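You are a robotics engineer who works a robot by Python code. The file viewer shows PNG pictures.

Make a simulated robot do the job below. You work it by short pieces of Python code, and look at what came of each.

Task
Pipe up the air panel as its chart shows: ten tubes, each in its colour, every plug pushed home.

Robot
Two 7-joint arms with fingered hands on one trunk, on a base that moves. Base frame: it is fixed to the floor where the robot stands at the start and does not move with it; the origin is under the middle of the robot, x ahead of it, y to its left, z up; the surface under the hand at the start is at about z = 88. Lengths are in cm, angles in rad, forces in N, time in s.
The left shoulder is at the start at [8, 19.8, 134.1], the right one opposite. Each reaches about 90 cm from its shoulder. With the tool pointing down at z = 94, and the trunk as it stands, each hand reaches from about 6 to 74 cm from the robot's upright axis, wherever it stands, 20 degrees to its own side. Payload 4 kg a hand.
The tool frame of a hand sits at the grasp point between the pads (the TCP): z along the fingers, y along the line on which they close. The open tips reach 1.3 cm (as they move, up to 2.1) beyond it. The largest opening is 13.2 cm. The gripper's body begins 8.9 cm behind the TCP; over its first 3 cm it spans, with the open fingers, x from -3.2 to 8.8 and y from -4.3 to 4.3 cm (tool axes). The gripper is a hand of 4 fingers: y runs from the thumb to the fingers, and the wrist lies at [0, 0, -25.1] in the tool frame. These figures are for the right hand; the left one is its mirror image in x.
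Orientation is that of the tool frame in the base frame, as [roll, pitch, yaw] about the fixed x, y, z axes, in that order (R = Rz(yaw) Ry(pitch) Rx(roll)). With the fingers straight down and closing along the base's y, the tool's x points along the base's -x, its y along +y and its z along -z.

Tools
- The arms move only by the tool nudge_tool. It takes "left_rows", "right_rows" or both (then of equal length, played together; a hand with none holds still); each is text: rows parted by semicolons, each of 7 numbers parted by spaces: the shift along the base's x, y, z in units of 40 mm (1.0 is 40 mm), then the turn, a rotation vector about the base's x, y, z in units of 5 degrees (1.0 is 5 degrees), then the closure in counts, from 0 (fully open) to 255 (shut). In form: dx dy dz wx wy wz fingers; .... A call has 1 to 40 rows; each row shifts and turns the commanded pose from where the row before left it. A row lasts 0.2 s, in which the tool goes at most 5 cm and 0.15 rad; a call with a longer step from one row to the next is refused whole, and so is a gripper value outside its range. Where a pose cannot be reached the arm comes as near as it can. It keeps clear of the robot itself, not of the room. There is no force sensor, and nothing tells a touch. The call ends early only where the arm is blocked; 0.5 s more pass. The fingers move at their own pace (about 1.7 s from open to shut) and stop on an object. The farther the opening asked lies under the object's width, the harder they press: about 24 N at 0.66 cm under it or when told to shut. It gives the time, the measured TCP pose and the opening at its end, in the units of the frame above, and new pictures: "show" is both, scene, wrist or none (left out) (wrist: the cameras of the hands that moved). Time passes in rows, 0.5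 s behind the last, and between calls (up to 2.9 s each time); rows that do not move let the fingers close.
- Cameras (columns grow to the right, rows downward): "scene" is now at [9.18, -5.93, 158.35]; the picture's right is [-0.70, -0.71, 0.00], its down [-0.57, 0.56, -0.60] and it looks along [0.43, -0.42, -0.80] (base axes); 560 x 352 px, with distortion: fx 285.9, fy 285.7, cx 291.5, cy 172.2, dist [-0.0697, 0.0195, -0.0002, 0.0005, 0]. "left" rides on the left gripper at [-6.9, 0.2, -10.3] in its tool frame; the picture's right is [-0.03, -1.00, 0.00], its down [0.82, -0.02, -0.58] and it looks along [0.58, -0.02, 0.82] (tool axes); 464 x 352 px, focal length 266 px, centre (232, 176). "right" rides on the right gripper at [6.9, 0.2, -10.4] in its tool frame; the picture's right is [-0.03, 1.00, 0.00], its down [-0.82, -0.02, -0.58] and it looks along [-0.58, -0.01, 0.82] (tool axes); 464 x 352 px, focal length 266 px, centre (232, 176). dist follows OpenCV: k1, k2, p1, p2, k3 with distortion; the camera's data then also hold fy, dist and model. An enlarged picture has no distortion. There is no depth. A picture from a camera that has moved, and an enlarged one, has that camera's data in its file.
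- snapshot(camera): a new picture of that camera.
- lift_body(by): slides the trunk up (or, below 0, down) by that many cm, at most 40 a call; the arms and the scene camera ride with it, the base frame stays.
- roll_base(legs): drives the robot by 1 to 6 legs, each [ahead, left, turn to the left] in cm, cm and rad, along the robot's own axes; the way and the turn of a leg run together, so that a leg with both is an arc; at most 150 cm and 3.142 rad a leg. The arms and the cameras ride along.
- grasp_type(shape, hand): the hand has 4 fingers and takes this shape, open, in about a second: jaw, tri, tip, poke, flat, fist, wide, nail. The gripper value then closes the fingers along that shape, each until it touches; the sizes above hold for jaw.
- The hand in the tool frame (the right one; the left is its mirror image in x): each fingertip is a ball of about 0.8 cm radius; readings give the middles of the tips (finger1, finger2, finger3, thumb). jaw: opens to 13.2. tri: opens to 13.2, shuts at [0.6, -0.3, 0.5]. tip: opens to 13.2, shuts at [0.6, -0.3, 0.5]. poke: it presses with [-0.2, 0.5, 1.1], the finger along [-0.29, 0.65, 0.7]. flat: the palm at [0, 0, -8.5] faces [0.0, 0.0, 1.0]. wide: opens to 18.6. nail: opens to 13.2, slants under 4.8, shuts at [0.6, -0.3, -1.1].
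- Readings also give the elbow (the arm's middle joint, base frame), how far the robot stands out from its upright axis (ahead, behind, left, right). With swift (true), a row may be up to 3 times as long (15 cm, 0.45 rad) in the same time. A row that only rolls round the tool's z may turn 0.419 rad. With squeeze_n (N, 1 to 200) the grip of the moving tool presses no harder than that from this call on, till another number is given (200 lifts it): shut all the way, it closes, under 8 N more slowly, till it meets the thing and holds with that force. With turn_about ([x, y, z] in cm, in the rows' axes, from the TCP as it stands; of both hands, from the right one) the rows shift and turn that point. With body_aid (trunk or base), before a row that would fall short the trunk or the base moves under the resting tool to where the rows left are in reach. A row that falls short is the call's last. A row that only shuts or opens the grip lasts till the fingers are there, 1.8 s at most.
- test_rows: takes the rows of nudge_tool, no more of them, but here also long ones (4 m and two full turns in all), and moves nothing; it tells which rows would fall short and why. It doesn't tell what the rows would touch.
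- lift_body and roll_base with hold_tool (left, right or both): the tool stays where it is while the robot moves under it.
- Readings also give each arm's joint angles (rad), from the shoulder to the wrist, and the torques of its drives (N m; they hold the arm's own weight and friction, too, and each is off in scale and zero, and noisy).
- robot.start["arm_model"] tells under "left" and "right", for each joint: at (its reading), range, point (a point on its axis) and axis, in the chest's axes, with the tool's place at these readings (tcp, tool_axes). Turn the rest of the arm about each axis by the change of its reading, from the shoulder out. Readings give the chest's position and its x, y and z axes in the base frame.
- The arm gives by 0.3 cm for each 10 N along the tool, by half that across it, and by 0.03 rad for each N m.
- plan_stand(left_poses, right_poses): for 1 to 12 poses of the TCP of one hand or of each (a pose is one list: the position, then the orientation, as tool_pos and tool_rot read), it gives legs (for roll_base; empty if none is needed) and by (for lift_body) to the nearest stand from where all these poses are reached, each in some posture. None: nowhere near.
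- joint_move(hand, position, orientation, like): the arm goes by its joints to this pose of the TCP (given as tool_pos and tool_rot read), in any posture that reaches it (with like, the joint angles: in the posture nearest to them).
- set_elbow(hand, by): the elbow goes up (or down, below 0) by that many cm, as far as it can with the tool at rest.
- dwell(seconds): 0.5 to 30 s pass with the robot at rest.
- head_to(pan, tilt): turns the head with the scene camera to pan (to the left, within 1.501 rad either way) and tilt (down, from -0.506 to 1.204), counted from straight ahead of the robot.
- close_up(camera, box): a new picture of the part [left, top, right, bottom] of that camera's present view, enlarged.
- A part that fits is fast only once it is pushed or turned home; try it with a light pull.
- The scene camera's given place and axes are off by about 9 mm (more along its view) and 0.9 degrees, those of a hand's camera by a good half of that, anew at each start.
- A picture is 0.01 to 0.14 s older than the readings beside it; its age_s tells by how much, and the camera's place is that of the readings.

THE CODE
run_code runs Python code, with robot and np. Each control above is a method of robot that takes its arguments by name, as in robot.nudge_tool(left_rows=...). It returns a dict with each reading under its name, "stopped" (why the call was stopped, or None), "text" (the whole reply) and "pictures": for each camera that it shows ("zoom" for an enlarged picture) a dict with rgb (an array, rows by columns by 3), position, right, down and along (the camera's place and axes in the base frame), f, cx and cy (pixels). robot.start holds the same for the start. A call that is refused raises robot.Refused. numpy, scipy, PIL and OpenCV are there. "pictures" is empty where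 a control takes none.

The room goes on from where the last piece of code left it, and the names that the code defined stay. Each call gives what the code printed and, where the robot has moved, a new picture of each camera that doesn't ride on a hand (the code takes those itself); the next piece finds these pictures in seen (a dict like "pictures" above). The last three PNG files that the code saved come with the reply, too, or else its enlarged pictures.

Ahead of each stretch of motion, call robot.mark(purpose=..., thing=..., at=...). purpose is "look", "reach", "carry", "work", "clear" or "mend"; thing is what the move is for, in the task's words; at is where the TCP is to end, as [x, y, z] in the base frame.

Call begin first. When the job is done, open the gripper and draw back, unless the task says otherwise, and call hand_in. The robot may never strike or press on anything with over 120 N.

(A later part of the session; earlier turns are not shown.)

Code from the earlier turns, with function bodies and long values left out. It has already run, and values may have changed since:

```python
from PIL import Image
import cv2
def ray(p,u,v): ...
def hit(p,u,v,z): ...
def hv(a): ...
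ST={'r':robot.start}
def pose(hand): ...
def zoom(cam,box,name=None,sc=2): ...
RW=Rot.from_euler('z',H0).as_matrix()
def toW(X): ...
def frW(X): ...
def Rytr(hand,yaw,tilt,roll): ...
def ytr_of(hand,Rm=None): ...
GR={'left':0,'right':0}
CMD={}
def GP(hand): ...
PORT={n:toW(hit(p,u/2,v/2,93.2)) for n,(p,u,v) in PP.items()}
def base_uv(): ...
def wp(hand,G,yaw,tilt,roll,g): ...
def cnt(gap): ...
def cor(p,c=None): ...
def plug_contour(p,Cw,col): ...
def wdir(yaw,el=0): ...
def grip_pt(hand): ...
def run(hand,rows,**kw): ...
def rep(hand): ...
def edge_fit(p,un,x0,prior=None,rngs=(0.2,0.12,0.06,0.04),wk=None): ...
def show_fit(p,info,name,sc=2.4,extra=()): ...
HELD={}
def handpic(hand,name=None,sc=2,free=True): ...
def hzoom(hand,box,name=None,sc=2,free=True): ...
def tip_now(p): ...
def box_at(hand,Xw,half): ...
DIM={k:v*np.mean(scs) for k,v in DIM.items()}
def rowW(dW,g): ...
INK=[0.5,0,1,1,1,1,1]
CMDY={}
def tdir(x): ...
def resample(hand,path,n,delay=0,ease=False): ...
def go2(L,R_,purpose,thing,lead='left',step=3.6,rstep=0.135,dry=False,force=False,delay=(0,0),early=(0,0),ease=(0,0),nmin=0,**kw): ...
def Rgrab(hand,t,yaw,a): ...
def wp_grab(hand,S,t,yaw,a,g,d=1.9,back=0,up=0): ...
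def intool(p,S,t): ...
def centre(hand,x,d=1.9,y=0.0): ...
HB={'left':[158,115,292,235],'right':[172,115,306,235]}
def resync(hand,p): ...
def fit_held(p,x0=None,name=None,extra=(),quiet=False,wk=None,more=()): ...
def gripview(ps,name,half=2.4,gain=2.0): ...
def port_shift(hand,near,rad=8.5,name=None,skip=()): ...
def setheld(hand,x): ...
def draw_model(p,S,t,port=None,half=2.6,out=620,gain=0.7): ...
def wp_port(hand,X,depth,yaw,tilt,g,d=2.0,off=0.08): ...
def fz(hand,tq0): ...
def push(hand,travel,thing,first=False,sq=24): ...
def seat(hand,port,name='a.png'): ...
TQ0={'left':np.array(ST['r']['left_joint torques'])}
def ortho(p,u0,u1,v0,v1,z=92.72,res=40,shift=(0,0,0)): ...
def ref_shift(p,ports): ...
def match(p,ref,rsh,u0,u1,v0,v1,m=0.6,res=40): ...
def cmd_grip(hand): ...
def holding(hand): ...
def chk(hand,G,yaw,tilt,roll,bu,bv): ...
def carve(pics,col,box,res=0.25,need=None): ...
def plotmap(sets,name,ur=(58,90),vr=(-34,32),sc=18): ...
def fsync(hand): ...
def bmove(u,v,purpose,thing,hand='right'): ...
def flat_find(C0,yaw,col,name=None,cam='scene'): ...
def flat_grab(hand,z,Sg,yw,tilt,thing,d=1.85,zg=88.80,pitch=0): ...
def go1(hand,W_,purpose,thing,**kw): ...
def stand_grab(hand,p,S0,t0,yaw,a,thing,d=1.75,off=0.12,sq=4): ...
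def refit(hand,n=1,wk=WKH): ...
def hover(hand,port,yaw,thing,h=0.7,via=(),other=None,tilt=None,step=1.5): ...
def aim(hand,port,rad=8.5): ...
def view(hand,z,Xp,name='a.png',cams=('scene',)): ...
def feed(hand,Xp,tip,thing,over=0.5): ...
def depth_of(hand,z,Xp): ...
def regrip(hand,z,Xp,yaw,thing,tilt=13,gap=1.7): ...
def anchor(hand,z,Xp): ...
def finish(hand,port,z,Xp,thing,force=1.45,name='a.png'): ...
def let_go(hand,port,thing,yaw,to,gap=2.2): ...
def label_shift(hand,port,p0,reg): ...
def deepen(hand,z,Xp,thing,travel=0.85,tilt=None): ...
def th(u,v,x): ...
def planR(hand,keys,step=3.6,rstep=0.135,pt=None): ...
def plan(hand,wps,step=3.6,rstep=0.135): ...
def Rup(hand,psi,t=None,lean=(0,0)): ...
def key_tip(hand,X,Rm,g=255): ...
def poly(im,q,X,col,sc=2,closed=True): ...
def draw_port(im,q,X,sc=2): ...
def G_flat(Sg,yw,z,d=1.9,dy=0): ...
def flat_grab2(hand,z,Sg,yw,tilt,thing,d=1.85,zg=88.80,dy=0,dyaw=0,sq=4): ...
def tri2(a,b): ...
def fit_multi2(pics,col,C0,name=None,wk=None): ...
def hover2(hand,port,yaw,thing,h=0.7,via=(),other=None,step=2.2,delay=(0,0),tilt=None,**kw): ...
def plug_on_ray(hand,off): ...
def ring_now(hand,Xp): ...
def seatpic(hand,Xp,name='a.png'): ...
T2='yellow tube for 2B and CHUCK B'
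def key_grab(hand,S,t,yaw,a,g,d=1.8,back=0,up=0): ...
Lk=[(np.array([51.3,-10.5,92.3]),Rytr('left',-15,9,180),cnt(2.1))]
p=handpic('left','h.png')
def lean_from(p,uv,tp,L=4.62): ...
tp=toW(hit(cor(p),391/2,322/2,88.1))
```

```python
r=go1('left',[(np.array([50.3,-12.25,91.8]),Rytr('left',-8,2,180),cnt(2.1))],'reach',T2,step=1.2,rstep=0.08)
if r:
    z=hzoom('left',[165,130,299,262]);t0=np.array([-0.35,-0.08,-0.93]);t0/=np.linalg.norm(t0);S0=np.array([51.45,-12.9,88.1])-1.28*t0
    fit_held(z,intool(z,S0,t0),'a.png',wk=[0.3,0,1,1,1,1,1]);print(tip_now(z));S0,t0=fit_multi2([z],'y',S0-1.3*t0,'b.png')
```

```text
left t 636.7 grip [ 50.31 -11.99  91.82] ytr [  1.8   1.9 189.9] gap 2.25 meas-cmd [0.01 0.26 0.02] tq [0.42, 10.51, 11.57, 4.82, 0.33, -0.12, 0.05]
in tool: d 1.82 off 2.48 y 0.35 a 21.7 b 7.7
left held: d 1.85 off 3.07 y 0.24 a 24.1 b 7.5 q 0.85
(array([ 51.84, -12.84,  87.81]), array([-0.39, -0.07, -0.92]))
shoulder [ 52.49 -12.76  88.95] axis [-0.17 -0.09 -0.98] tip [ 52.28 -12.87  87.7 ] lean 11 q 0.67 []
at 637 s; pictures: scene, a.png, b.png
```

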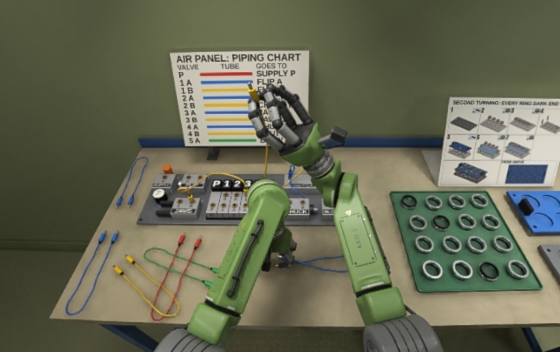

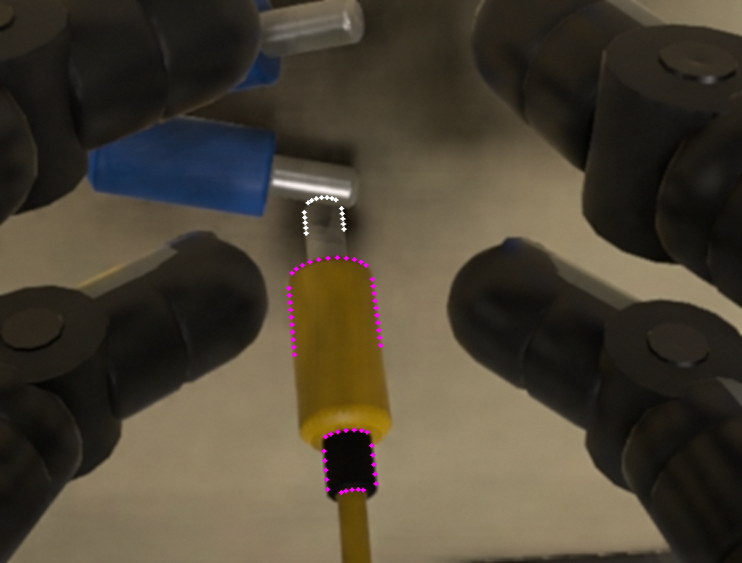

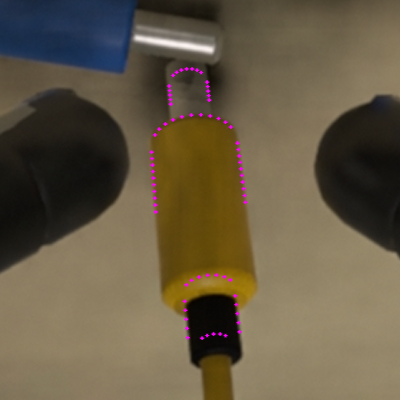

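```python
def stand_grab2(hand,p,S0,t0,yaw,a,thing,d=1.8,off=0.1,sq=4,bench=True):
    resync(hand,p);K=[key_grab(hand,S0,t0,yaw,a,cnt(2.1),d=d,back=1.5,up=0.15),key_grab(hand,S0,t0,yaw,a,cnt(2.1),d=d,back=off)]
    if not go1(hand,K,'reach',thing,step=1.2,rstep=0.08): return False
    z=hzoom(hand,HB[hand]);fit_held(z,intool(z,S0,t0),'a.png',wk=[0.5,0.2,1,1,1,1,1]);h=HELD[hand]
    if bench:
        o=cor(z)['position'];tip,t=tip_now(z);zt=88.03+0.28*np.hypot(*t[:2]);S=tip-1.28*t;dS=S-toW(o);S=S+dS*(zt-tip[2])/dS[2]*(abs(zt-tip[2])<0.45);q=h['q'];setheld(hand,intool(z,S,t));h=HELD[hand];h['q']=q
    x=h['x']
    if h['q']<0.55 or abs(x[1]-off)>0.8 or abs(x[2])>0.5: return False
    dv=centre(hand,[x[0],x[1]-off,x[2],x[3]],d=d);robot.mark(purpose='reach',thing=thing,at=list((CMD[hand][0]+dv).round(1)))
    run(hand,([np.r_[dv/4,0,0,0,GR[hand]]]*1 if np.linalg.norm(dv)>0.08 else [])+[rowW([0,0,0],255)],squeeze_n=sq)
    z=hzoom(hand,HB[hand],free=False);fit_held(z,[d,off,0,x[3],0],wk=[0.5,0.3,1,1,1,1,1]);gripview([z],'a.png');print(ST['r'][hand+'_fingertips'][1:3]);return holding(hand)
t0=np.array([-0.39,-0.07,-0.92]);t0/=np.linalg.norm(t0);S0=np.array([51.55,-12.82,88.12])-1.28*t0
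print(stand_grab2('left',z,S0,t0,-3,20,T2))
```

```text
left t 638.4 grip [ 52.71 -12.68  90.84] ytr [-116.9    6.1   66.2] gap 2.25 meas-cmd [ 0.06 -0.08 -0.12] tq [0.41, 12.58, 11.08, 5.55, 0.31, 0.1, 0.03]
in tool: d 1.70 off 0.04 y -0.03 a 20.2 b 0.0
left held: d 2.50 off 1.11 y -0.51 a 19.3 b -1.8 q 0.22
in tool: d 2.50 off 1.11 y -0.51 a 19.3 b -1.8
False
at 639 s; pictures: scene, a.png
```

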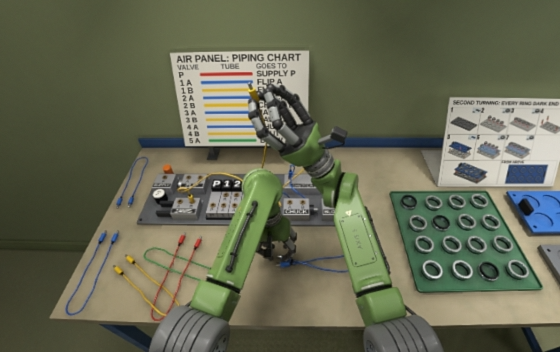

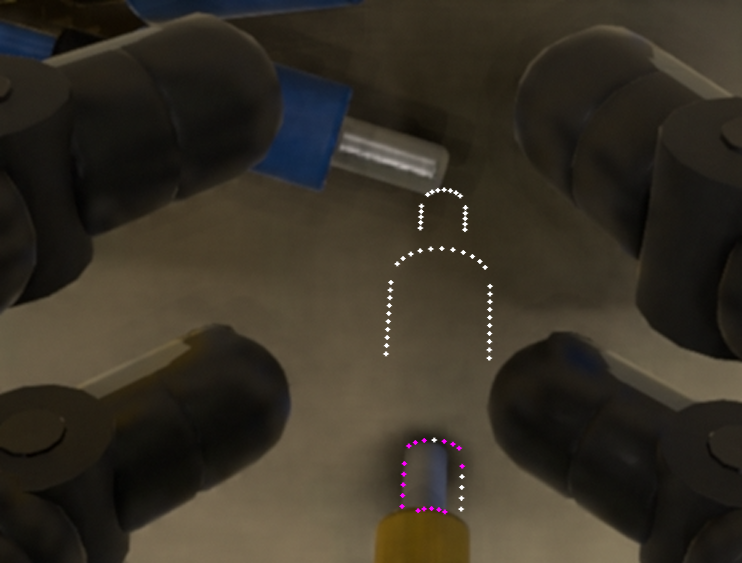

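```python
def fit_stand(hand,C0,col,name='a.png',lean=(0,0)):
    """plug standing on the bench, from one hand camera"""
    z=hzoom(hand,box_at(hand,C0,3.3));best=None
    for l in [lean,(0,0),(-.25,0),(.25,0),(0,.2),(0,-.2),(-.5,0),(.45,0)]:
        t=tdir(np.array(l,float));c=plug_contour(z,np.r_[C0[:2],88.1-2.58*t[2]],col)
        C=C0 if c is None else toW(hit(cor(z),c[4][0],c[4][1],88.1-2.58*t[2]))
        def un(x): return frW(x[:3]),RW@tdir(x[3:5]),DIM
        x,info=edge_fit(z,un,np.r_[C+1.3*t,l],prior=lambda x:np.array([(x[2]+1.28*tdir(x[3:5])[2]-88.03-0.28*np.hypot(*tdir(x[3:5])[:2]))/0.03]))
        sc=(info['w']/(1+(info['res']/np.maximum(info['w'],0.05)/1.5)**2)).sum()/len(info['w'])
        if best is None or sc>best[0]: best=(sc,x,info)
        if sc>0.75: break
    sc,x,info=best;S,t=x[:3],tdir(x[3:5]);print('shoulder',S,'axis',t,'lean %.0f q %.2f'%(np.degrees(np.arccos(-t[2])),sc));show_fit(z,info,name,sc=1.4);return z,S,t
tp=toW(hit(cor(hzoom('left',HB['left'])),433/1.6,450/1.6,88.05));print(tp)
z,S0,t0=fit_stand('left',tp+[0.3,0,2.6],'y');handpic('left','h.png')
```

```text
[ 55.77 -12.46  88.05]
shoulder [ 56.24 -12.51  89.19] axis [-0.32 -0.05 -0.95] lean 19 q 0.87
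at 639 s; pictures: a.png, h.png
```

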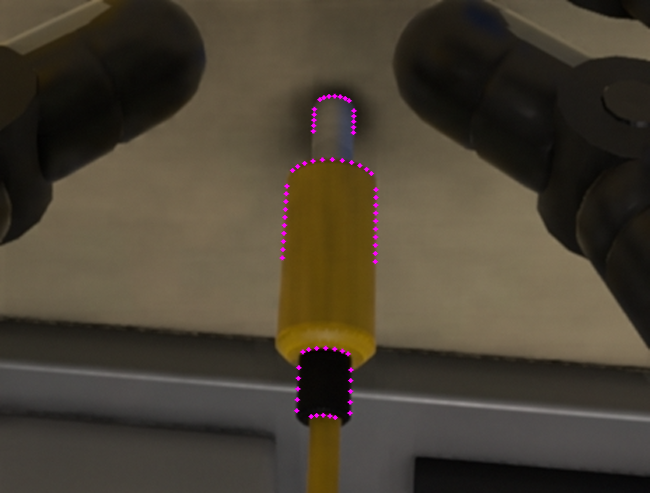

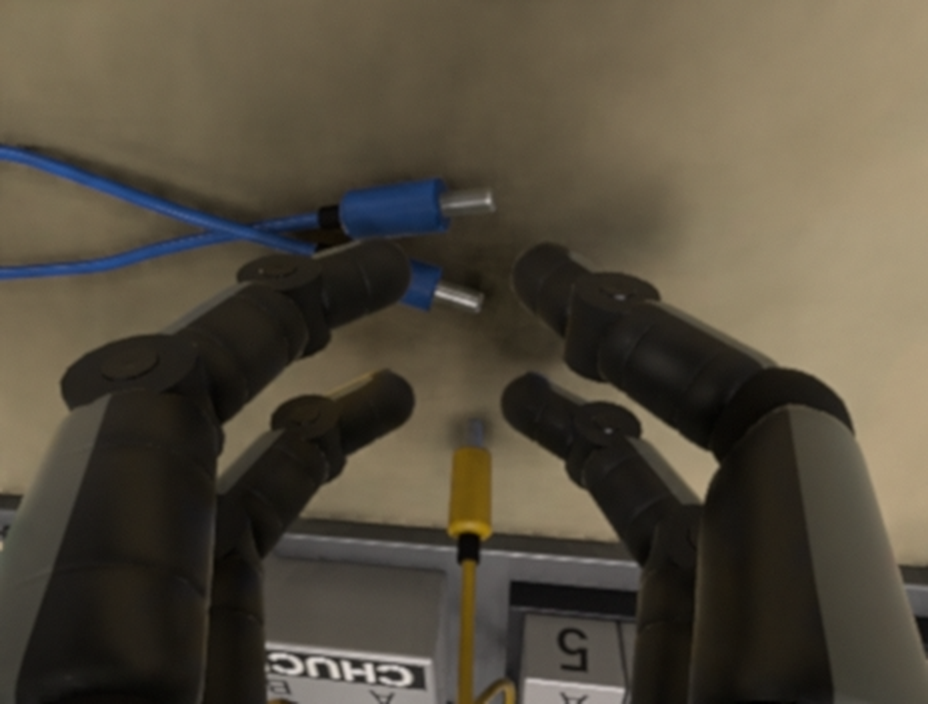

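```python
def stand_grab2(hand,p,S0,t0,yaw,a,thing,d=1.8,off=0.1,sq=4,backs=(1.5,)):
    resync(hand,p);K=[key_grab(hand,S0,t0,yaw,a,cnt(2.1),d=d,back=b,up=0.1*b) for b in backs]+[key_grab(hand,S0,t0,yaw,a,cnt(2.1),d=d,back=off)]
    if not go1(hand,K,'reach',thing,step=1.2,rstep=0.1): return False
    return close_stand(hand,S0,t0,thing,d,off,sq)
def close_stand(hand,S0,t0,thing,d=1.8,off=0.1,sq=4):
    z=hzoom(hand,HB[hand]);fit_held(z,intool(z,S0,t0),'a.png',wk=[0.5,0.2,1,1,1,1,1]);h=HELD[hand]
    o=cor(z)['position'];tip,t=tip_now(z);zt=88.03+0.28*np.hypot(*t[:2]);S=tip-1.28*t;dS=S-toW(o);S=S+0.7*dS*(zt-tip[2])/dS[2]*(abs(zt-tip[2])<0.45);q=h['q'];setheld(hand,intool(z,S,t));h=HELD[hand];h['q']=q
    x=h['x']
    if h['q']<0.55 or abs(x[1]-off)>0.8 or abs(x[2])>0.5: return False
    dv=centre(hand,[x[0],x[1]-off,x[2],x[3]],d=d);robot.mark(purpose='reach',thing=thing,at=list((CMD[hand][0]+dv).round(1)))
    run(hand,([np.r_[dv/4,0,0,0,GR[hand]]]*1 if np.linalg.norm(dv)>0.08 else [])+[rowW([0,0,0],255)],squeeze_n=sq)
    z=hzoom(hand,HB[hand],free=False);fit_held(z,[d,off,0,x[3],0],wk=[0.5,0.3,1,1,1,1,1]);gripview([z],'a.png');print(ST['r'][hand+'_fingertips'][1:3]);return holding(hand)
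print(ytr_of('left',Rgrab('left',t0,-45,21)))
print(stand_grab2('left',z,S0,t0,-45,21,T2,backs=(3.0,1.5)))
```

```text
[-101.45   18.32  122.2 ]
left t 641.4 grip [ 56.68 -12.29  90.89] ytr [-102.3   18.4  121.4] gap 2.25 meas-cmd [-0.07  0.06  0.01] tq [-0.02, 13.16, 11.16, 5.34, 0.55, 0.21, -0.01]
in tool: d 1.79 off 0.14 y 0.05 a 20.9 b -0.2
left held: d 1.80 off 0.10 y 0.37 a 17.7 b -6.7 q 0.87
in tool: d 1.72 off -0.00 y 0.36 a 17.7 b -6.7
left held: d 1.94 off 0.11 y 0.17 a 16.5 b -5.0 q 0.78
[[1.83, 1.27, 0.49], [1.83, -1.03, 0.44]]
True
at 643 s; pictures: scene, a.png
```

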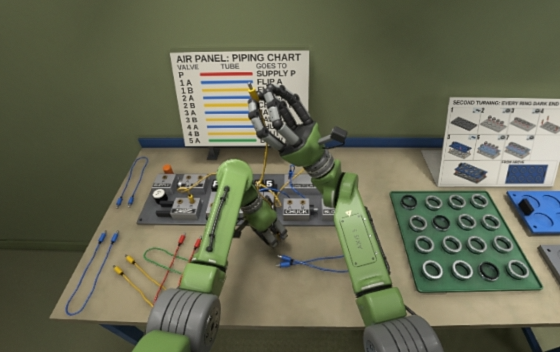

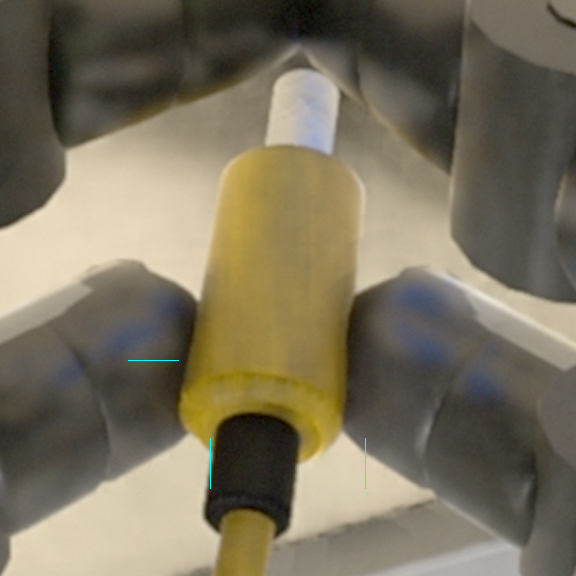

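```python
fsync('left');Rm=Rup('left',-25+180)
Lk=[(np.array([56.7,-11.5,94.]),CMD['left'][1],255),(np.array([58.5,-3,100.]),Rm,255),(np.array([64,1.8,101.]),Rm,255),key_tip('left',PORT['2B']+[-0.6,0.3,3.2],Rm)]
R_=[wp('right',np.array([60,-13,129.]),68,105,35,255),wp('right',np.array([66,-19,118.]),48,65,115,255),wp('right',np.array([72.5,-23,108.]),15,23,180,255)]
r=go2(Lk,R_,'carry',T2,lead='left',step=3.0,rstep=0.125,delay=(2,0))
if r:
    print(ST['r']['left_fingertips'][1:3],ST['r']['right_fingertips'][1:3]);zl=refit('left');zr=refit('right');zs=zoom('scene',[190,130,350,230],'a.png',2);handpic('right','h.png');handpic('left','b.png')
```

```text
left t 650.3 grip [69.13  1.53 99.38] ytr [-43.   17.  163.1] gap 0.22 meas-cmd [ 0.02 -0.08 -0.15] tq [0.28, 17.06, 12.05, 5.4, 0.43, 0.23, 0.02]
right t 650.3 grip [ 72.29 -22.87 107.76] ytr [ 13.7  23.7 181. ] gap 0.0 meas-cmd [-0.21  0.14 -0.26] tq [0.04, 17.94, 13.18, 6.83, -0.05, 0.2, 0.03]
[[1.83, 1.27, 0.49], [1.83, -1.03, 0.44]] [[-1.8, 1.24, 0.49], [-1.85, -1.3, 0.57]]
left held: d 1.70 off -0.31 y 0.16 a 29.4 b -7.1 q 0.69
right held: d 1.91 off 0.08 y -0.03 a 21.6 b 2.3 q 0.75
at 650 s; pictures: scene, a.png, h.png, b.png
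```

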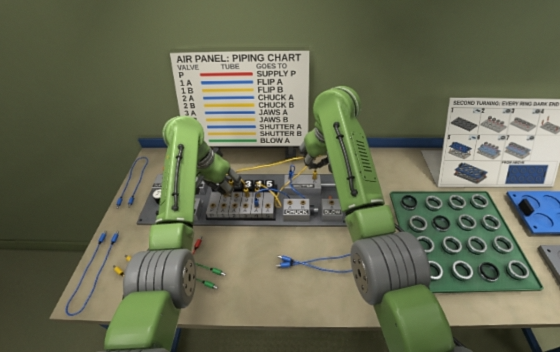

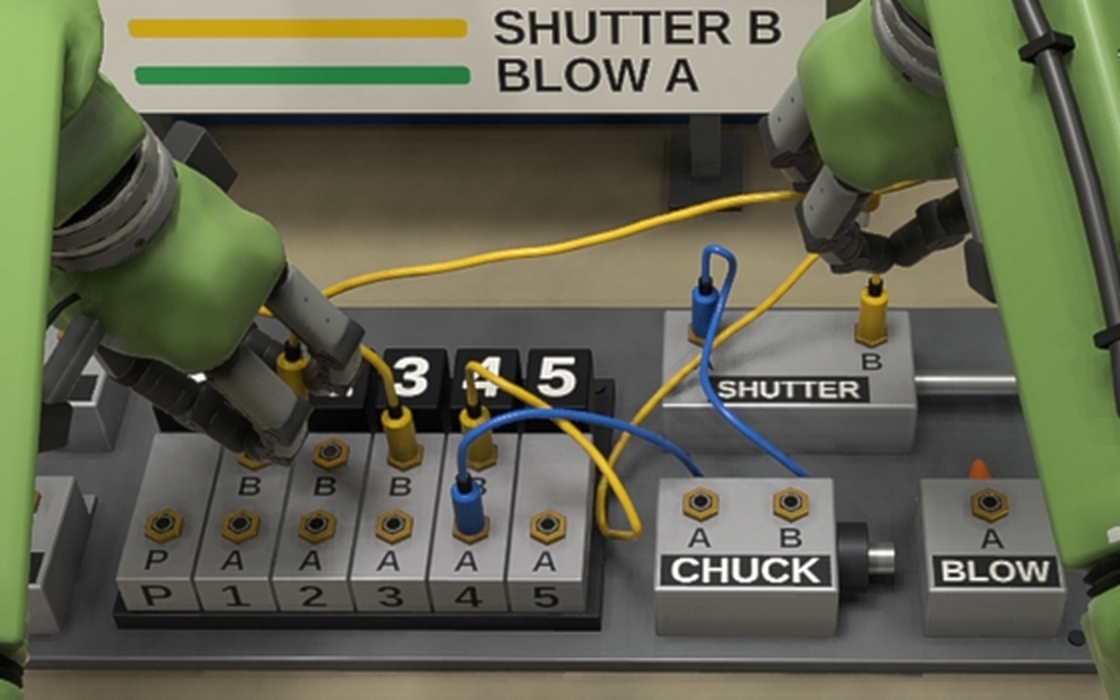

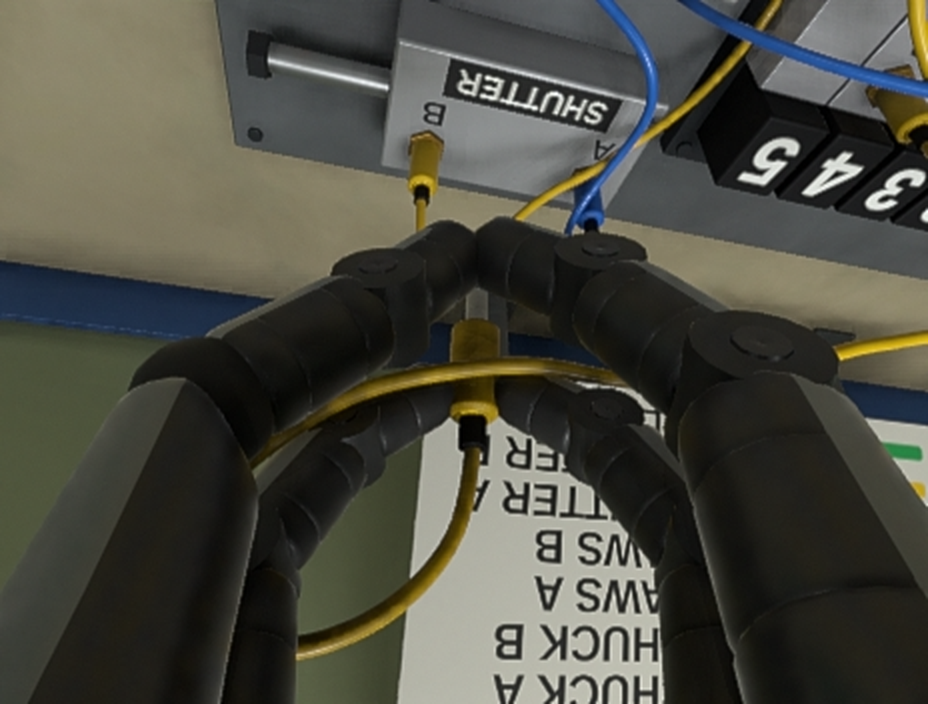

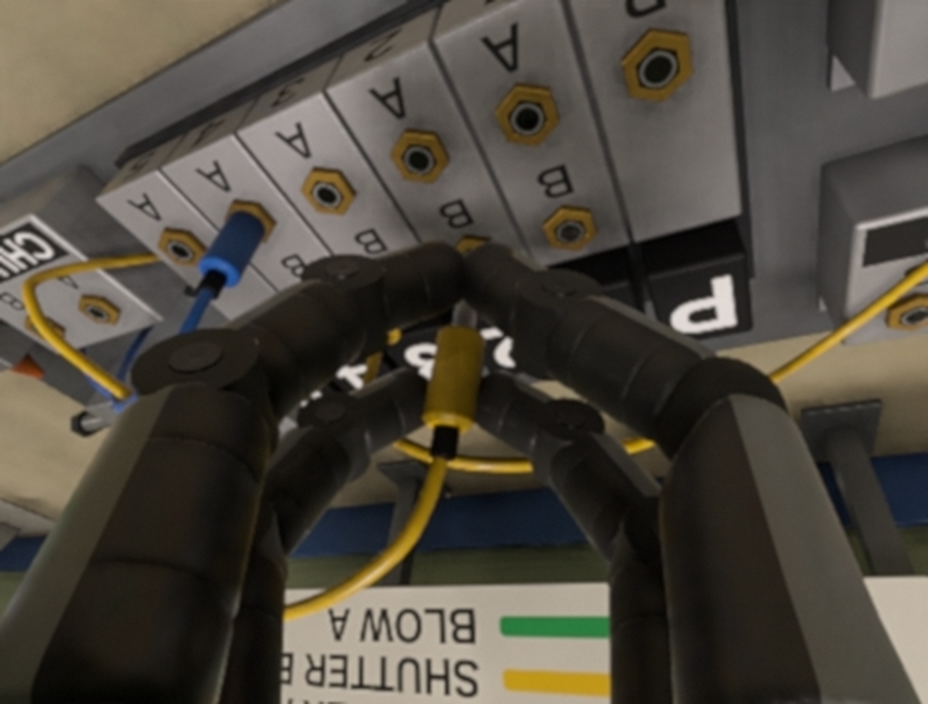

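```python
for t_ in (8,14,20): print(t_,chk('right',[74,-13,109],20,t_,180,*base_uv()[:2]))
r=go1('right',[wp('right',np.array([74,-12.5,109.]),22,12,180,255)],'mend',T2,step=2.5)
if r: zs=zoom('scene',[190,130,350,230],'a.png',2);handpic('right','h.png');zl=refit('left')
```

```text
8 (True, array([ 64.,  33.,  39.,   9., 130.,  89.]))
14 (False, array([ 61.,  31.,  37.,  10., 130.,  82.]))
20 (False, array([ 59.,  28.,  34.,  10., 127.,  80.]))
right t 652.8 grip [ 73.9  -12.36 108.76] ytr [ 19.7  12.2 182. ] gap 0.0 meas-cmd [-0.1   0.15 -0.24] tq [-0.33, 23.31, 12.46, 6.42, 0.05, 0.1, -0.01]
left held: d 1.69 off -0.34 y 0.14 a 21.8 b -3.9 q 0.73
at 653 s; pictures: scene, a.png, h.png
```

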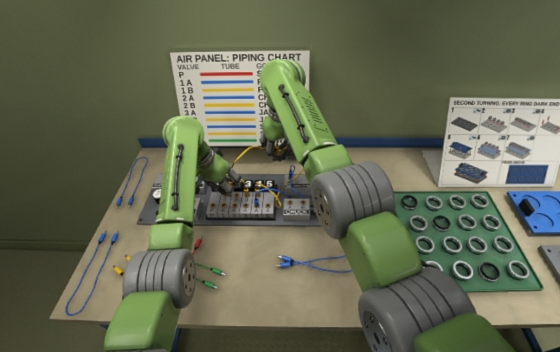

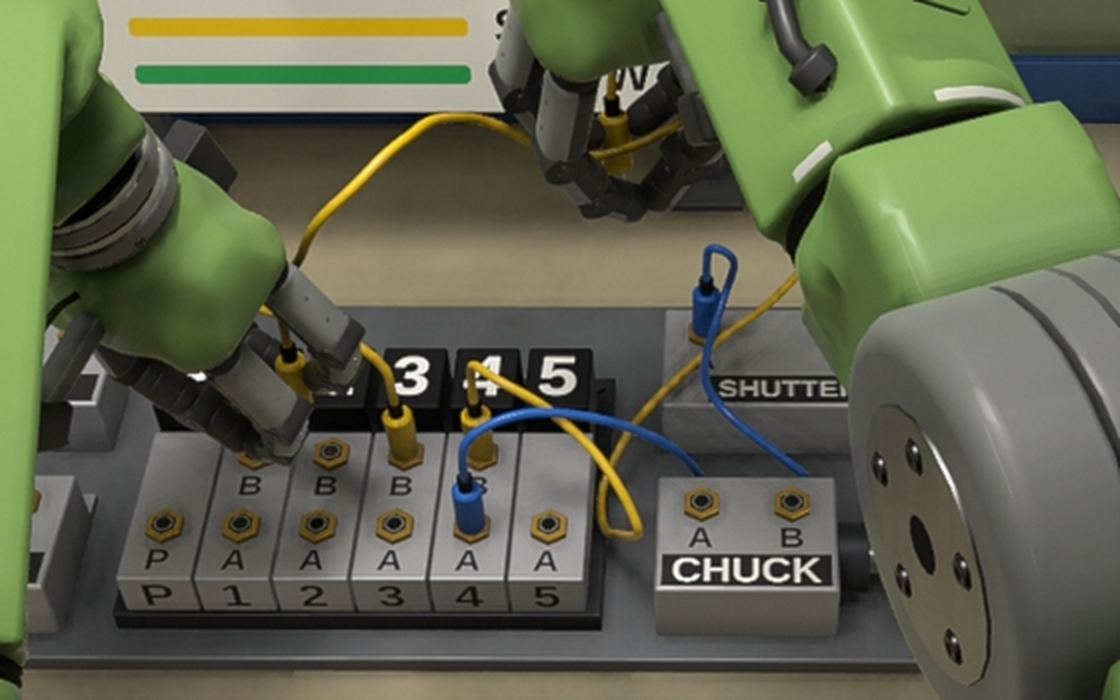

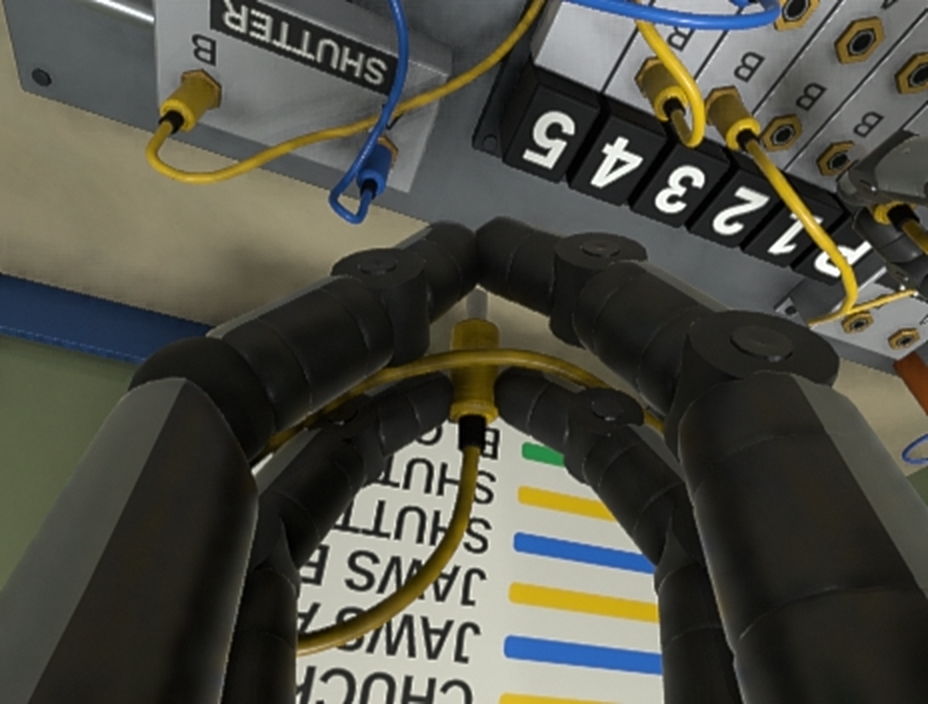

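```python
plug_on_ray('left',-0.1);r=hover2('left','2B',-25,T2,step=1.2)
if r:
    Xp,tip,t,ok=aim('left','2B');z=refit('left');view('left',z,Xp);print(HELD['left']['x'])
```

```text
left t 653.7 grip [69.86  1.21 96.94] ytr [-36.3  22.1 169.7] gap 0.22 meas-cmd [-0.03  0.   -0.02] tq [0.14, 16.0, 11.64, 6.0, 0.55, 0.32, 0.2]
left held: d 1.71 off -0.34 y 0.16 a 22.9 b -3.3 q 0.64
[('P', array([ 0.03, -0.05])), ('1A', array([ 0.05, -0.02])), ('2A', array([ 0.05, -0.04])), ('3A', array([ 0.05, -0.03])), ('1B', array([0.03, 0.  ]))]
tip-port [-0.34  0.14  0.85] axis [-0.02 -0.   -1.  ] ports seen
left held: d 1.73 off -0.32 y 0.16 a 23.1 b -3.3 q 0.65
[ 1.73 -0.32  0.16  0.77 -0.11]
at 654 s; pictures: scene, a.png
```

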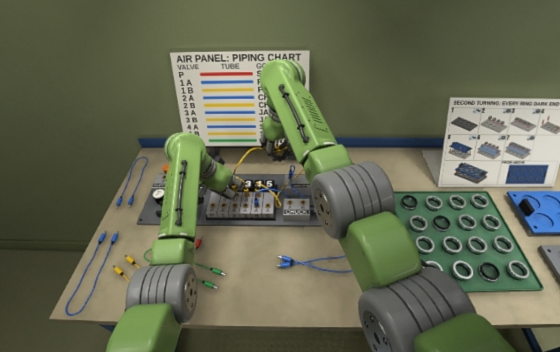

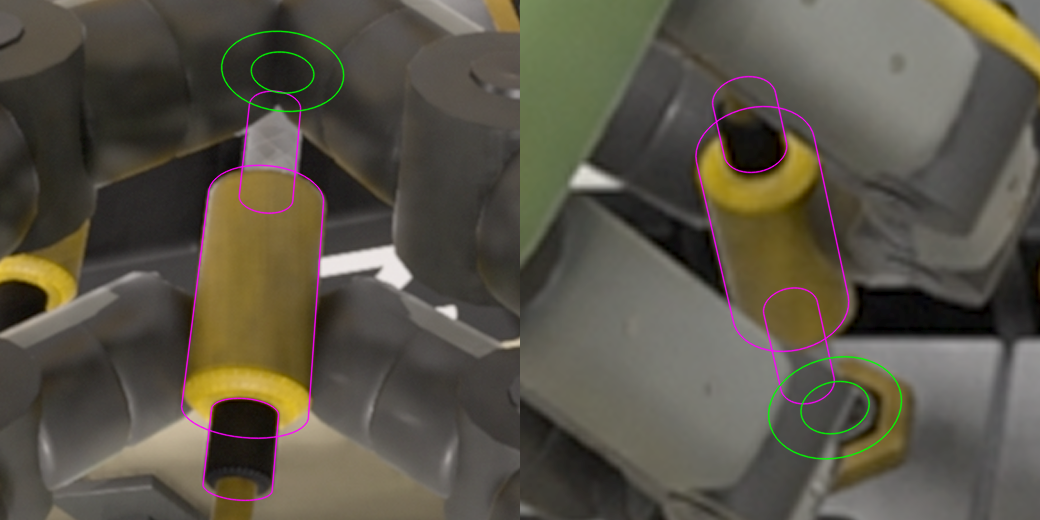

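```python
tip,t=tip_now(z);z=feed('left',Xp,tip,T2,over=0.75);print('depth',depth_of('left',z,Xp),ST['r']['left_fingertips'][1:3],z['P']-CMD['left'][0]);view('left',z,Xp)
```

```text
left held: d 1.43 off -0.60 y 0.13 a 19.9 b -4.3 q 0.68
t 654.8 F [-0.8 -0.1  4.9] tip-port [ 0.01  0.07 -0.32] axis [ 0.04 -0.01 -1.  ]
depth 0.36715082223707896 [[1.83, 1.27, 0.49], [1.83, -1.03, 0.44]] [ 0.05 -0.04  0.15]
at 655 s; pictures: scene, a.png
```

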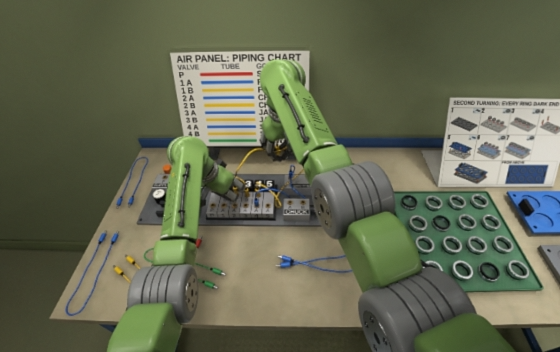

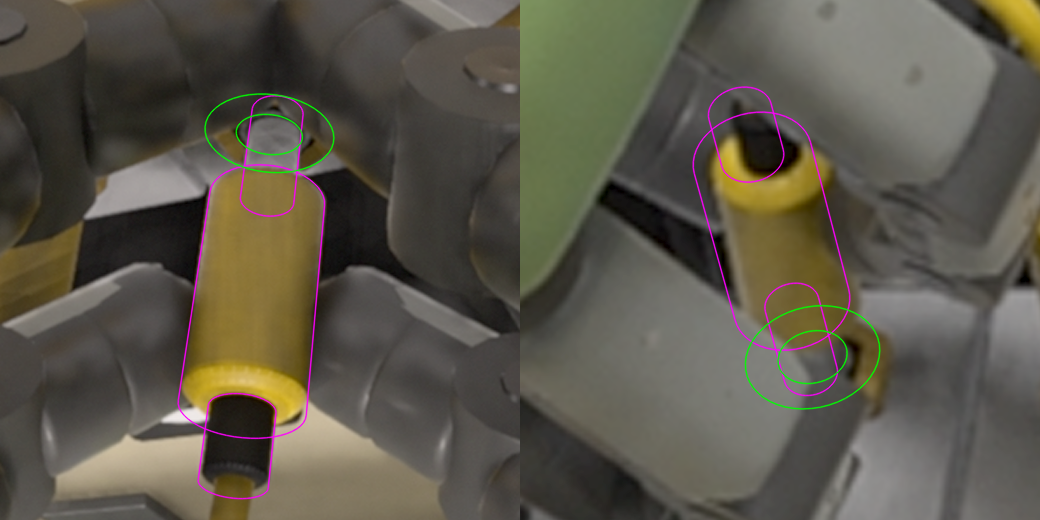

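```python
robot.mark(purpose='work',thing=T2,at=list((CMD['left'][0]-[0,0,0.35]).round(1)))
run('left',[rowW(-0.08*wdir(-25)+[0,0,-0.36],255)]);print(fz('left',TQ0['left']).round(1));z=refit('left',wk=INK);print('depth',depth_of('left',z,Xp),z['P']-CMD['left'][0])
def regrip2(hand,z,Xp,yaw,thing,tilt=11,gap=1.7,d=2.0):
    dep=depth_of(hand,z,Xp);e=max(0,(z['P']-CMD[hand][0])[2]);print('depth %.2f lag %.2f'%(dep,e))
    if dep<0.48: return None
    k=(Xp+[0,0,1.28-dep-0.05+d]-0.08*wdir(yaw),Rytr(hand,yaw,tilt,180),cnt(gap));robot.mark(purpose='work',thing=thing,at=list(frW(k[0]).round(1)))
    run(hand,[rowW([0,0,min(0.45,e)],255),rowW([0,0,0],cnt(gap))])
    if not go1(hand,[k],'work',thing,step=0.6,rstep=0.09): return None
    CMDY[hand]=[yaw,tilt,180];z=hzoom(hand,HB[hand],free=False);fit_held(z,[d,0.1,0,tilt/30,0],wk=INK);return z
z_=regrip2('left',z,Xp,-25,T2)
if z_ is not None:
    zt,(X2,uv,sc)=ring_now('left',Xp);print(X2-Xp,sc,tip_now(z_)[1],depth_of('left',z_,X2));view('left',z_,Xp)
```

```text
[ 0.5 -0.4  4.3]
left held: d 1.54 off -0.46 y 0.13 a 21.1 b -4.3 q 0.64
depth 0.640337521478628 [ 0.05 -0.02  0.32]
depth 0.64 lag 0.32
left t 657.9 grip [69.57  1.08 95.63] ytr [-26.   11.1 179.2] gap 1.78 meas-cmd [-0.14 -0.06 -0.09] tq [-0.37, 17.08, 11.7, 6.3, 0.37, 0.11, 0.17]
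left held: d 1.97 off -0.01 y -0.10 a 9.4 b -0.9 q 0.71
[ 0.01 -0.02  0.  ] 1.2347990274429321 [ 0.03  0.   -1.  ] 0.7449930343768472
at 658 s; pictures: scene, a.png
```

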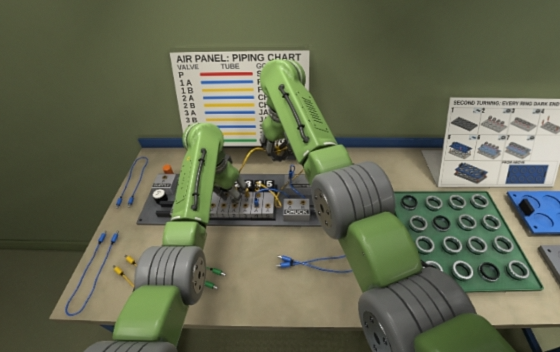

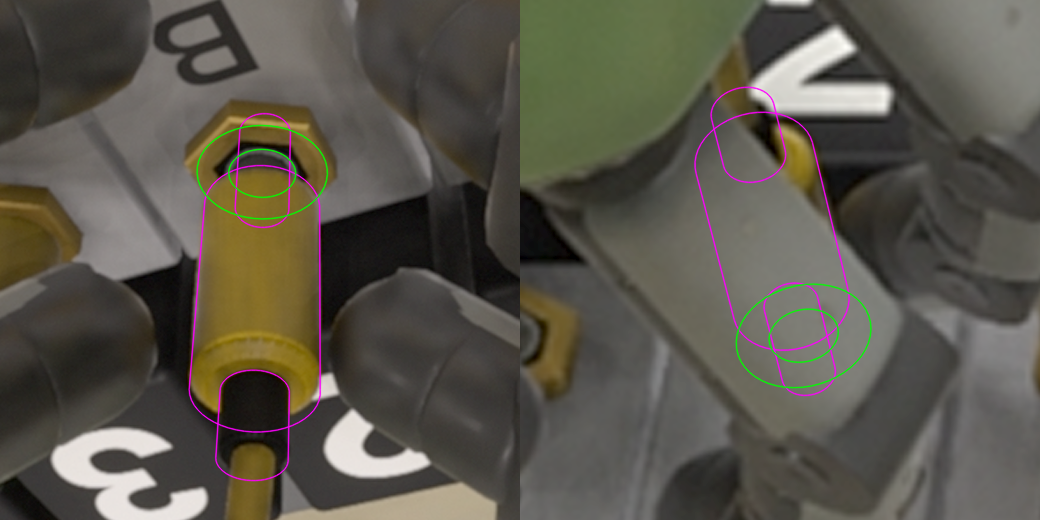

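```python
def seat2(hand,Xp):
    z=hzoom(hand,[HB[hand][0],122,HB[hand][2],252],free=False);x=HELD[hand]['x'].copy();tl=np.degrees(np.arccos(-z['R'][2,2]));G=toW(z['P']+z['R']@GP(hand));best=None
    for dd in (G[2]-93.16,G[2]-93.5,G[2]-93.0):
        fit_held(z,[dd,0.05,0,tl/30,0],wk=[0.2,0,0.6,1,1,1,1],quiet=True);h=dict(HELD[hand])
        if abs(h['x'][3]*30-tl)<10 and (best is None or h['q']>best['q']): best=h
        if best is not None and best['q']>0.62: break
    if best is None: print('no fit');return 0
    HELD[hand]=best;dep=depth_of(hand,z,Xp);print('d %.2f off %.2f a %.1f (tilt %.1f) q %.2f depth %.2f'%(*best['x'][:2],best['x'][3]*30,tl,best['q'],dep));return dep
def finish2(hand,port,z,Xp,thing,force=1.55,name='a.png'):
    dep=anchor(hand,z,Xp);x=HELD[hand]['x'];dv=centre(hand,[x[0],x[1]-0.05,x[2],x[3]],d=x[0]);dv[2]=0;TQ0[hand]=np.array(ST['r'][hand+'_joint torques'])
    t=RW.T@z['R']@HELD[hand]['t'];ln=np.clip(np.array([t[0],t[1],0]),-0.06,0.06)*(x[0]+1.28-dep)*0.6;travel=1.25-dep+force+0.2
    CMD[hand]=((z['P']+CMD[hand][0])/2 if np.linalg.norm(z['P']-CMD[hand][0])<0.15 else z['P'].copy(),CMD[hand][1])
    robot.mark(purpose='work',thing=thing,at=list((CMD[hand][0]-[0,0,1.25-dep]).round(1)));ff=np.array([-0.15,0,0])
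    n=int(np.ceil(travel/0.5));run(hand,([np.r_[dv/4,0,0,0,GR[hand]]] if np.linalg.norm(dv)>0.07 else [])+[rowW([0,0,0],255)]+[rowW(ln*(i<2)/2+ff/n+[0,0,-travel/n],255) for i in range(n)],squeeze_n=24)
    e=RW.T@(pose(hand)[0]-CMD[hand][0]);F=fz(hand,TQ0[hand]);print('pressed: lag',e,'F',F.round(1),'tips',ST['r'][hand+'_fingertips'][1:3]);dep=seat2(hand,Xp)
    if dep<1.1 or F[2]<13 or not holding(hand): seatpic(hand,Xp,name);return False
    return pull(hand,Xp,thing,-ff,name)
def pull(hand,Xp,thing,ff=(0,0,0),name='a.png'):
    e=(pose(hand)[0]-CMD[hand][0])[2];robot.mark(purpose='work',thing=thing,at=list(pose(hand)[0].round(1)));n=int(np.ceil((e+0.4)/0.5));run(hand,[rowW((np.array(ff)+[0,0,e+0.4])/n,255)]*n)
    print('pull: lag',RW.T@(pose(hand)[0]-CMD[hand][0]),'F',fz(hand,TQ0[hand]).round(1));dep=seat2(hand,Xp);seatpic(hand,Xp,name);return dep>1.1
print(finish2('left','2B',z_,X2,T2))
```

```text
in tool: d 2.05 off 0.07 y -0.10 a 9.4 b -0.9
anchored by 0.11, depth 0.73
pressed: lag [0.23 0.01 1.11] F [-0.8 -0.6 18. ] tips [[1.86, 1.13, 0.42], [1.84, -1.03, 0.35]]
d 1.64 off 0.41 a 15.0 (tilt 12.2) q 0.68 depth 1.20
pull: lag [ 0.16 -0.08 -0.27] F [ 1.2  0.8 -0.5]
d 1.67 off 0.30 a 13.3 (tilt 11.3) q 0.70 depth 1.03
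-0.6898506265165452 208.64725162603133
False
at 661 s; pictures: scene, a.png
```

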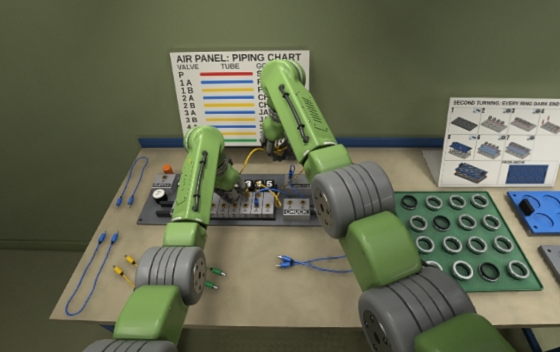

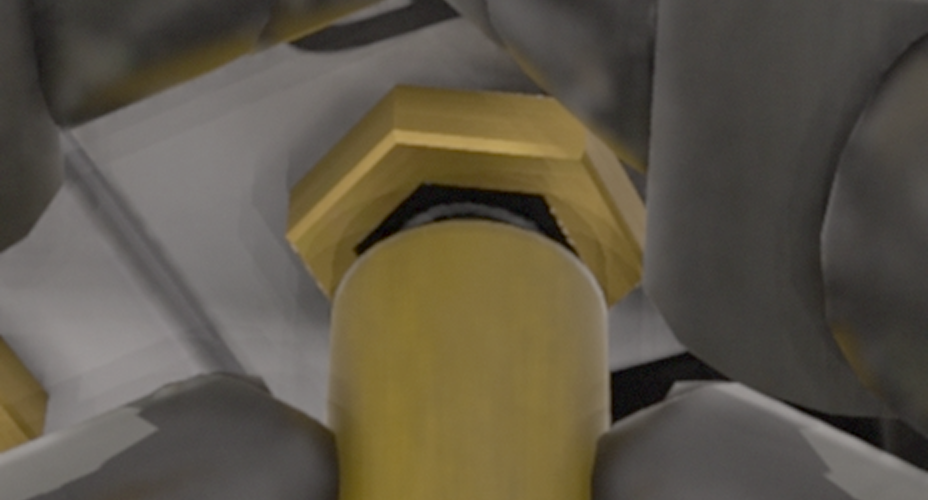

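```python
def collar(hand,Xp,dep,yaw,thing,tilt=12,gap=1.6,opened=False):
    k=(Xp+[0,0,1.28-dep+3.12]-0.05*wdir(yaw),Rytr(hand,yaw,tilt,180),cnt(gap));robot.mark(purpose='work',thing=thing,at=list(frW(k[0]).round(1)))
    if not opened: e=(pose(hand)[0]-CMD[hand][0])[2];run(hand,[rowW([0,0,np.clip(e,-0.4,0.45)],255),rowW([0,0,0],cnt(gap))])
    if not go1(hand,[k],'work',thing,step=0.7,rstep=0.09): return None
    CMDY[hand]=[yaw,tilt,180];z=hzoom(hand,[HB[hand][0],105,HB[hand][2],235],free=False);fit_held(z,[3.12,0.05,0,tilt/30,0],wk=INK);return z
rep('left');z_=collar('left',X2,1.0,-25,T2)
zt,(X3,uv,sc)=ring_now('left',Xp);print(X3-Xp,sc,tip_now(z_)[1],depth_of('left',z_,X3 if sc>0.7 else X2));view('left',z_,Xp)
```

```text
left t 661.2 grip [69.93  1.1  94.7 ] ytr [-25.7  11.3 179.5] gap 0.0 meas-cmd [ 0.16 -0.08 -0.27] tq [-0.82, 17.17, 12.38, 5.51, 0.57, 0.04, -0.02]
left t 663.7 grip [69.75  1.09 96.53] ytr [-25.7  12.  179.6] gap 1.63 meas-cmd [ 0.   -0.01 -0.01] tq [0.15, 18.09, 12.18, 5.38, 0.23, 0.12, 0.06]
left held: d 2.83 off -0.37 y -0.08 a 5.9 b -0.8 q 0.61
[-0.    0.12  0.  ] 0.5126731991767883 [ 0.1  -0.03 -0.99] 0.8070358245581843
at 664 s; pictures: scene, a.png
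```

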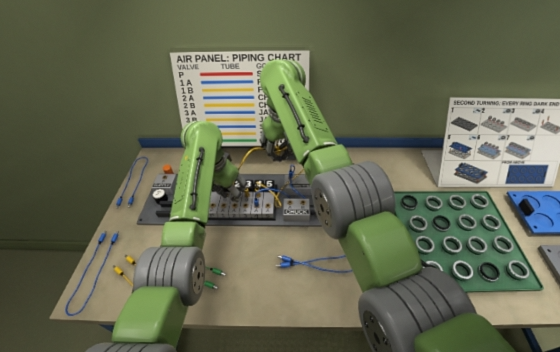

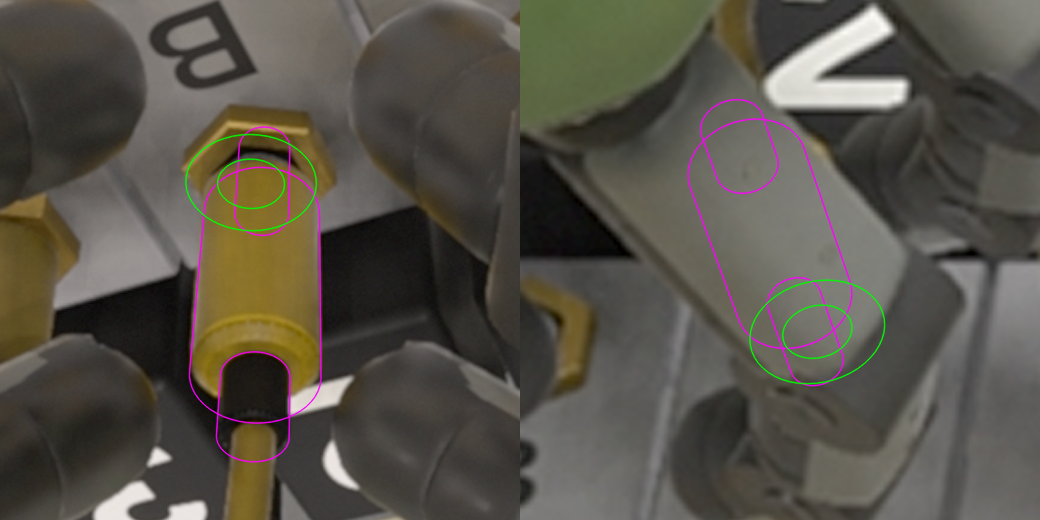

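```python
def press_collar(hand,Xp,dep,thing,dy=0,force=1.35,name='a.png'):
    TQ0[hand]=np.array(ST['r'][hand+'_joint torques']);P,_=pose(hand);CMD[hand]=((P+CMD[hand][0])/2 if np.linalg.norm(P-CMD[hand][0])<0.15 else P.copy(),CMD[hand][1])
    dv=CMD[hand][1]@np.array([0,dy,0]);travel=1.28-dep+force;n=int(np.ceil(travel/0.5));ff=np.array([-0.15,0,0]);robot.mark(purpose='work',thing=thing,at=list((CMD[hand][0]-[0,0,1.28-dep]).round(1)))
    run(hand,([np.r_[dv/4,0,0,0,GR[hand]]] if abs(dy)>0.1 else [])+[rowW([0,0,0],255)]+[rowW(ff/n+[0,0,-travel/n],255)+np.r_[dv/4*(abs(dy)<=0.1)*(i==0),0,0,0,0] for i in range(n)],squeeze_n=24)
    print('pressed: grip',grip_pt(hand),'lag',RW.T@(pose(hand)[0]-CMD[hand][0]),'F',fz(hand,TQ0[hand]).round(1),'tips',ST['r'][hand+'_fingertips'][1:3])
    zt=hzoom(hand,box_at(hand,Xp+[0,0,1.5],2.4),free=False);Image.fromarray(cv2.resize(np.clip(255*(np.asarray(zt['rgb'])/255.)**0.6,0,255).astype(np.uint8),None,fx=2,fy=2,interpolation=cv2.INTER_CUBIC)).save(name)
press_collar('left',X2,1.0,T2,dy=-0.08)
```

```text
pressed: grip [69.89  1.15 95.84] lag [ 0.26 -0.01  0.91] F [ 2.2 -0.3 15.8] tips [[1.81, 0.85, 0.51], [1.84, -0.9, 0.48]]
at 665 s; pictures: scene, a.png
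```

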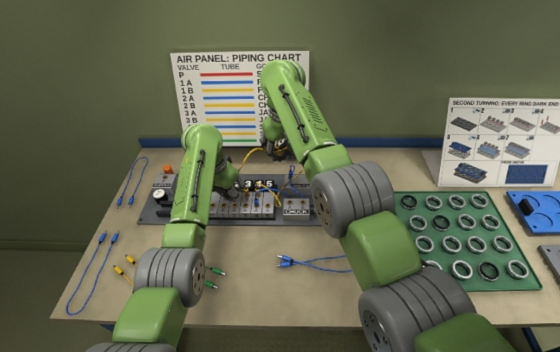

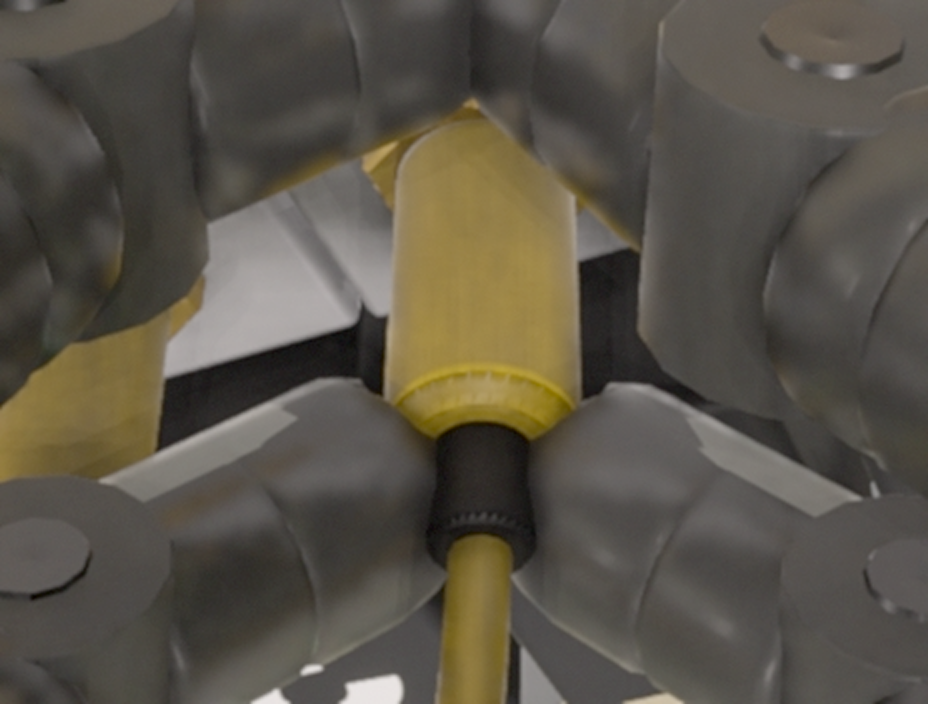

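```python
push('left',0.4,T2);g1=grip_pt('left')
def pull2(hand,Xp,thing,name='a.png',amt=0.5):
    e=RW.T@(pose(hand)[0]-CMD[hand][0]);g1=grip_pt(hand);robot.mark(purpose='work',thing=thing,at=list(pose(hand)[0].round(1)));n=int(np.ceil((e[2]+amt)/0.5));run(hand,[rowW(np.array([0.15,0,e[2]+amt])/n,255)]*n)
    print('pull: grip',grip_pt(hand),'rise %.2f'%(grip_pt(hand)-g1)[2],'lag',RW.T@(pose(hand)[0]-CMD[hand][0]),'F',fz(hand,TQ0[hand]).round(1))
    zt=hzoom(hand,box_at(hand,Xp+[0,0,1.5],2.4),free=False);Image.fromarray(cv2.resize(np.clip(255*(np.asarray(zt['rgb'])/255.)**0.6,0,255).astype(np.uint8),None,fx=2,fy=2,interpolation=cv2.INTER_CUBIC)).save(name)
pull2('left',X2,T2)
```

```text
left t 665.8 grip [69.9   1.06 95.86] meas-cmd [ 0.26 -0.11  1.32] F [ 3.3 -0.5 19.8]
pull: grip [69.99  1.18 96.15] rise 0.29 lag [ 0.2   0.01 -0.17] F [ 1.8 -0.6 -2. ]
at 668 s; pictures: scene, a.png
```

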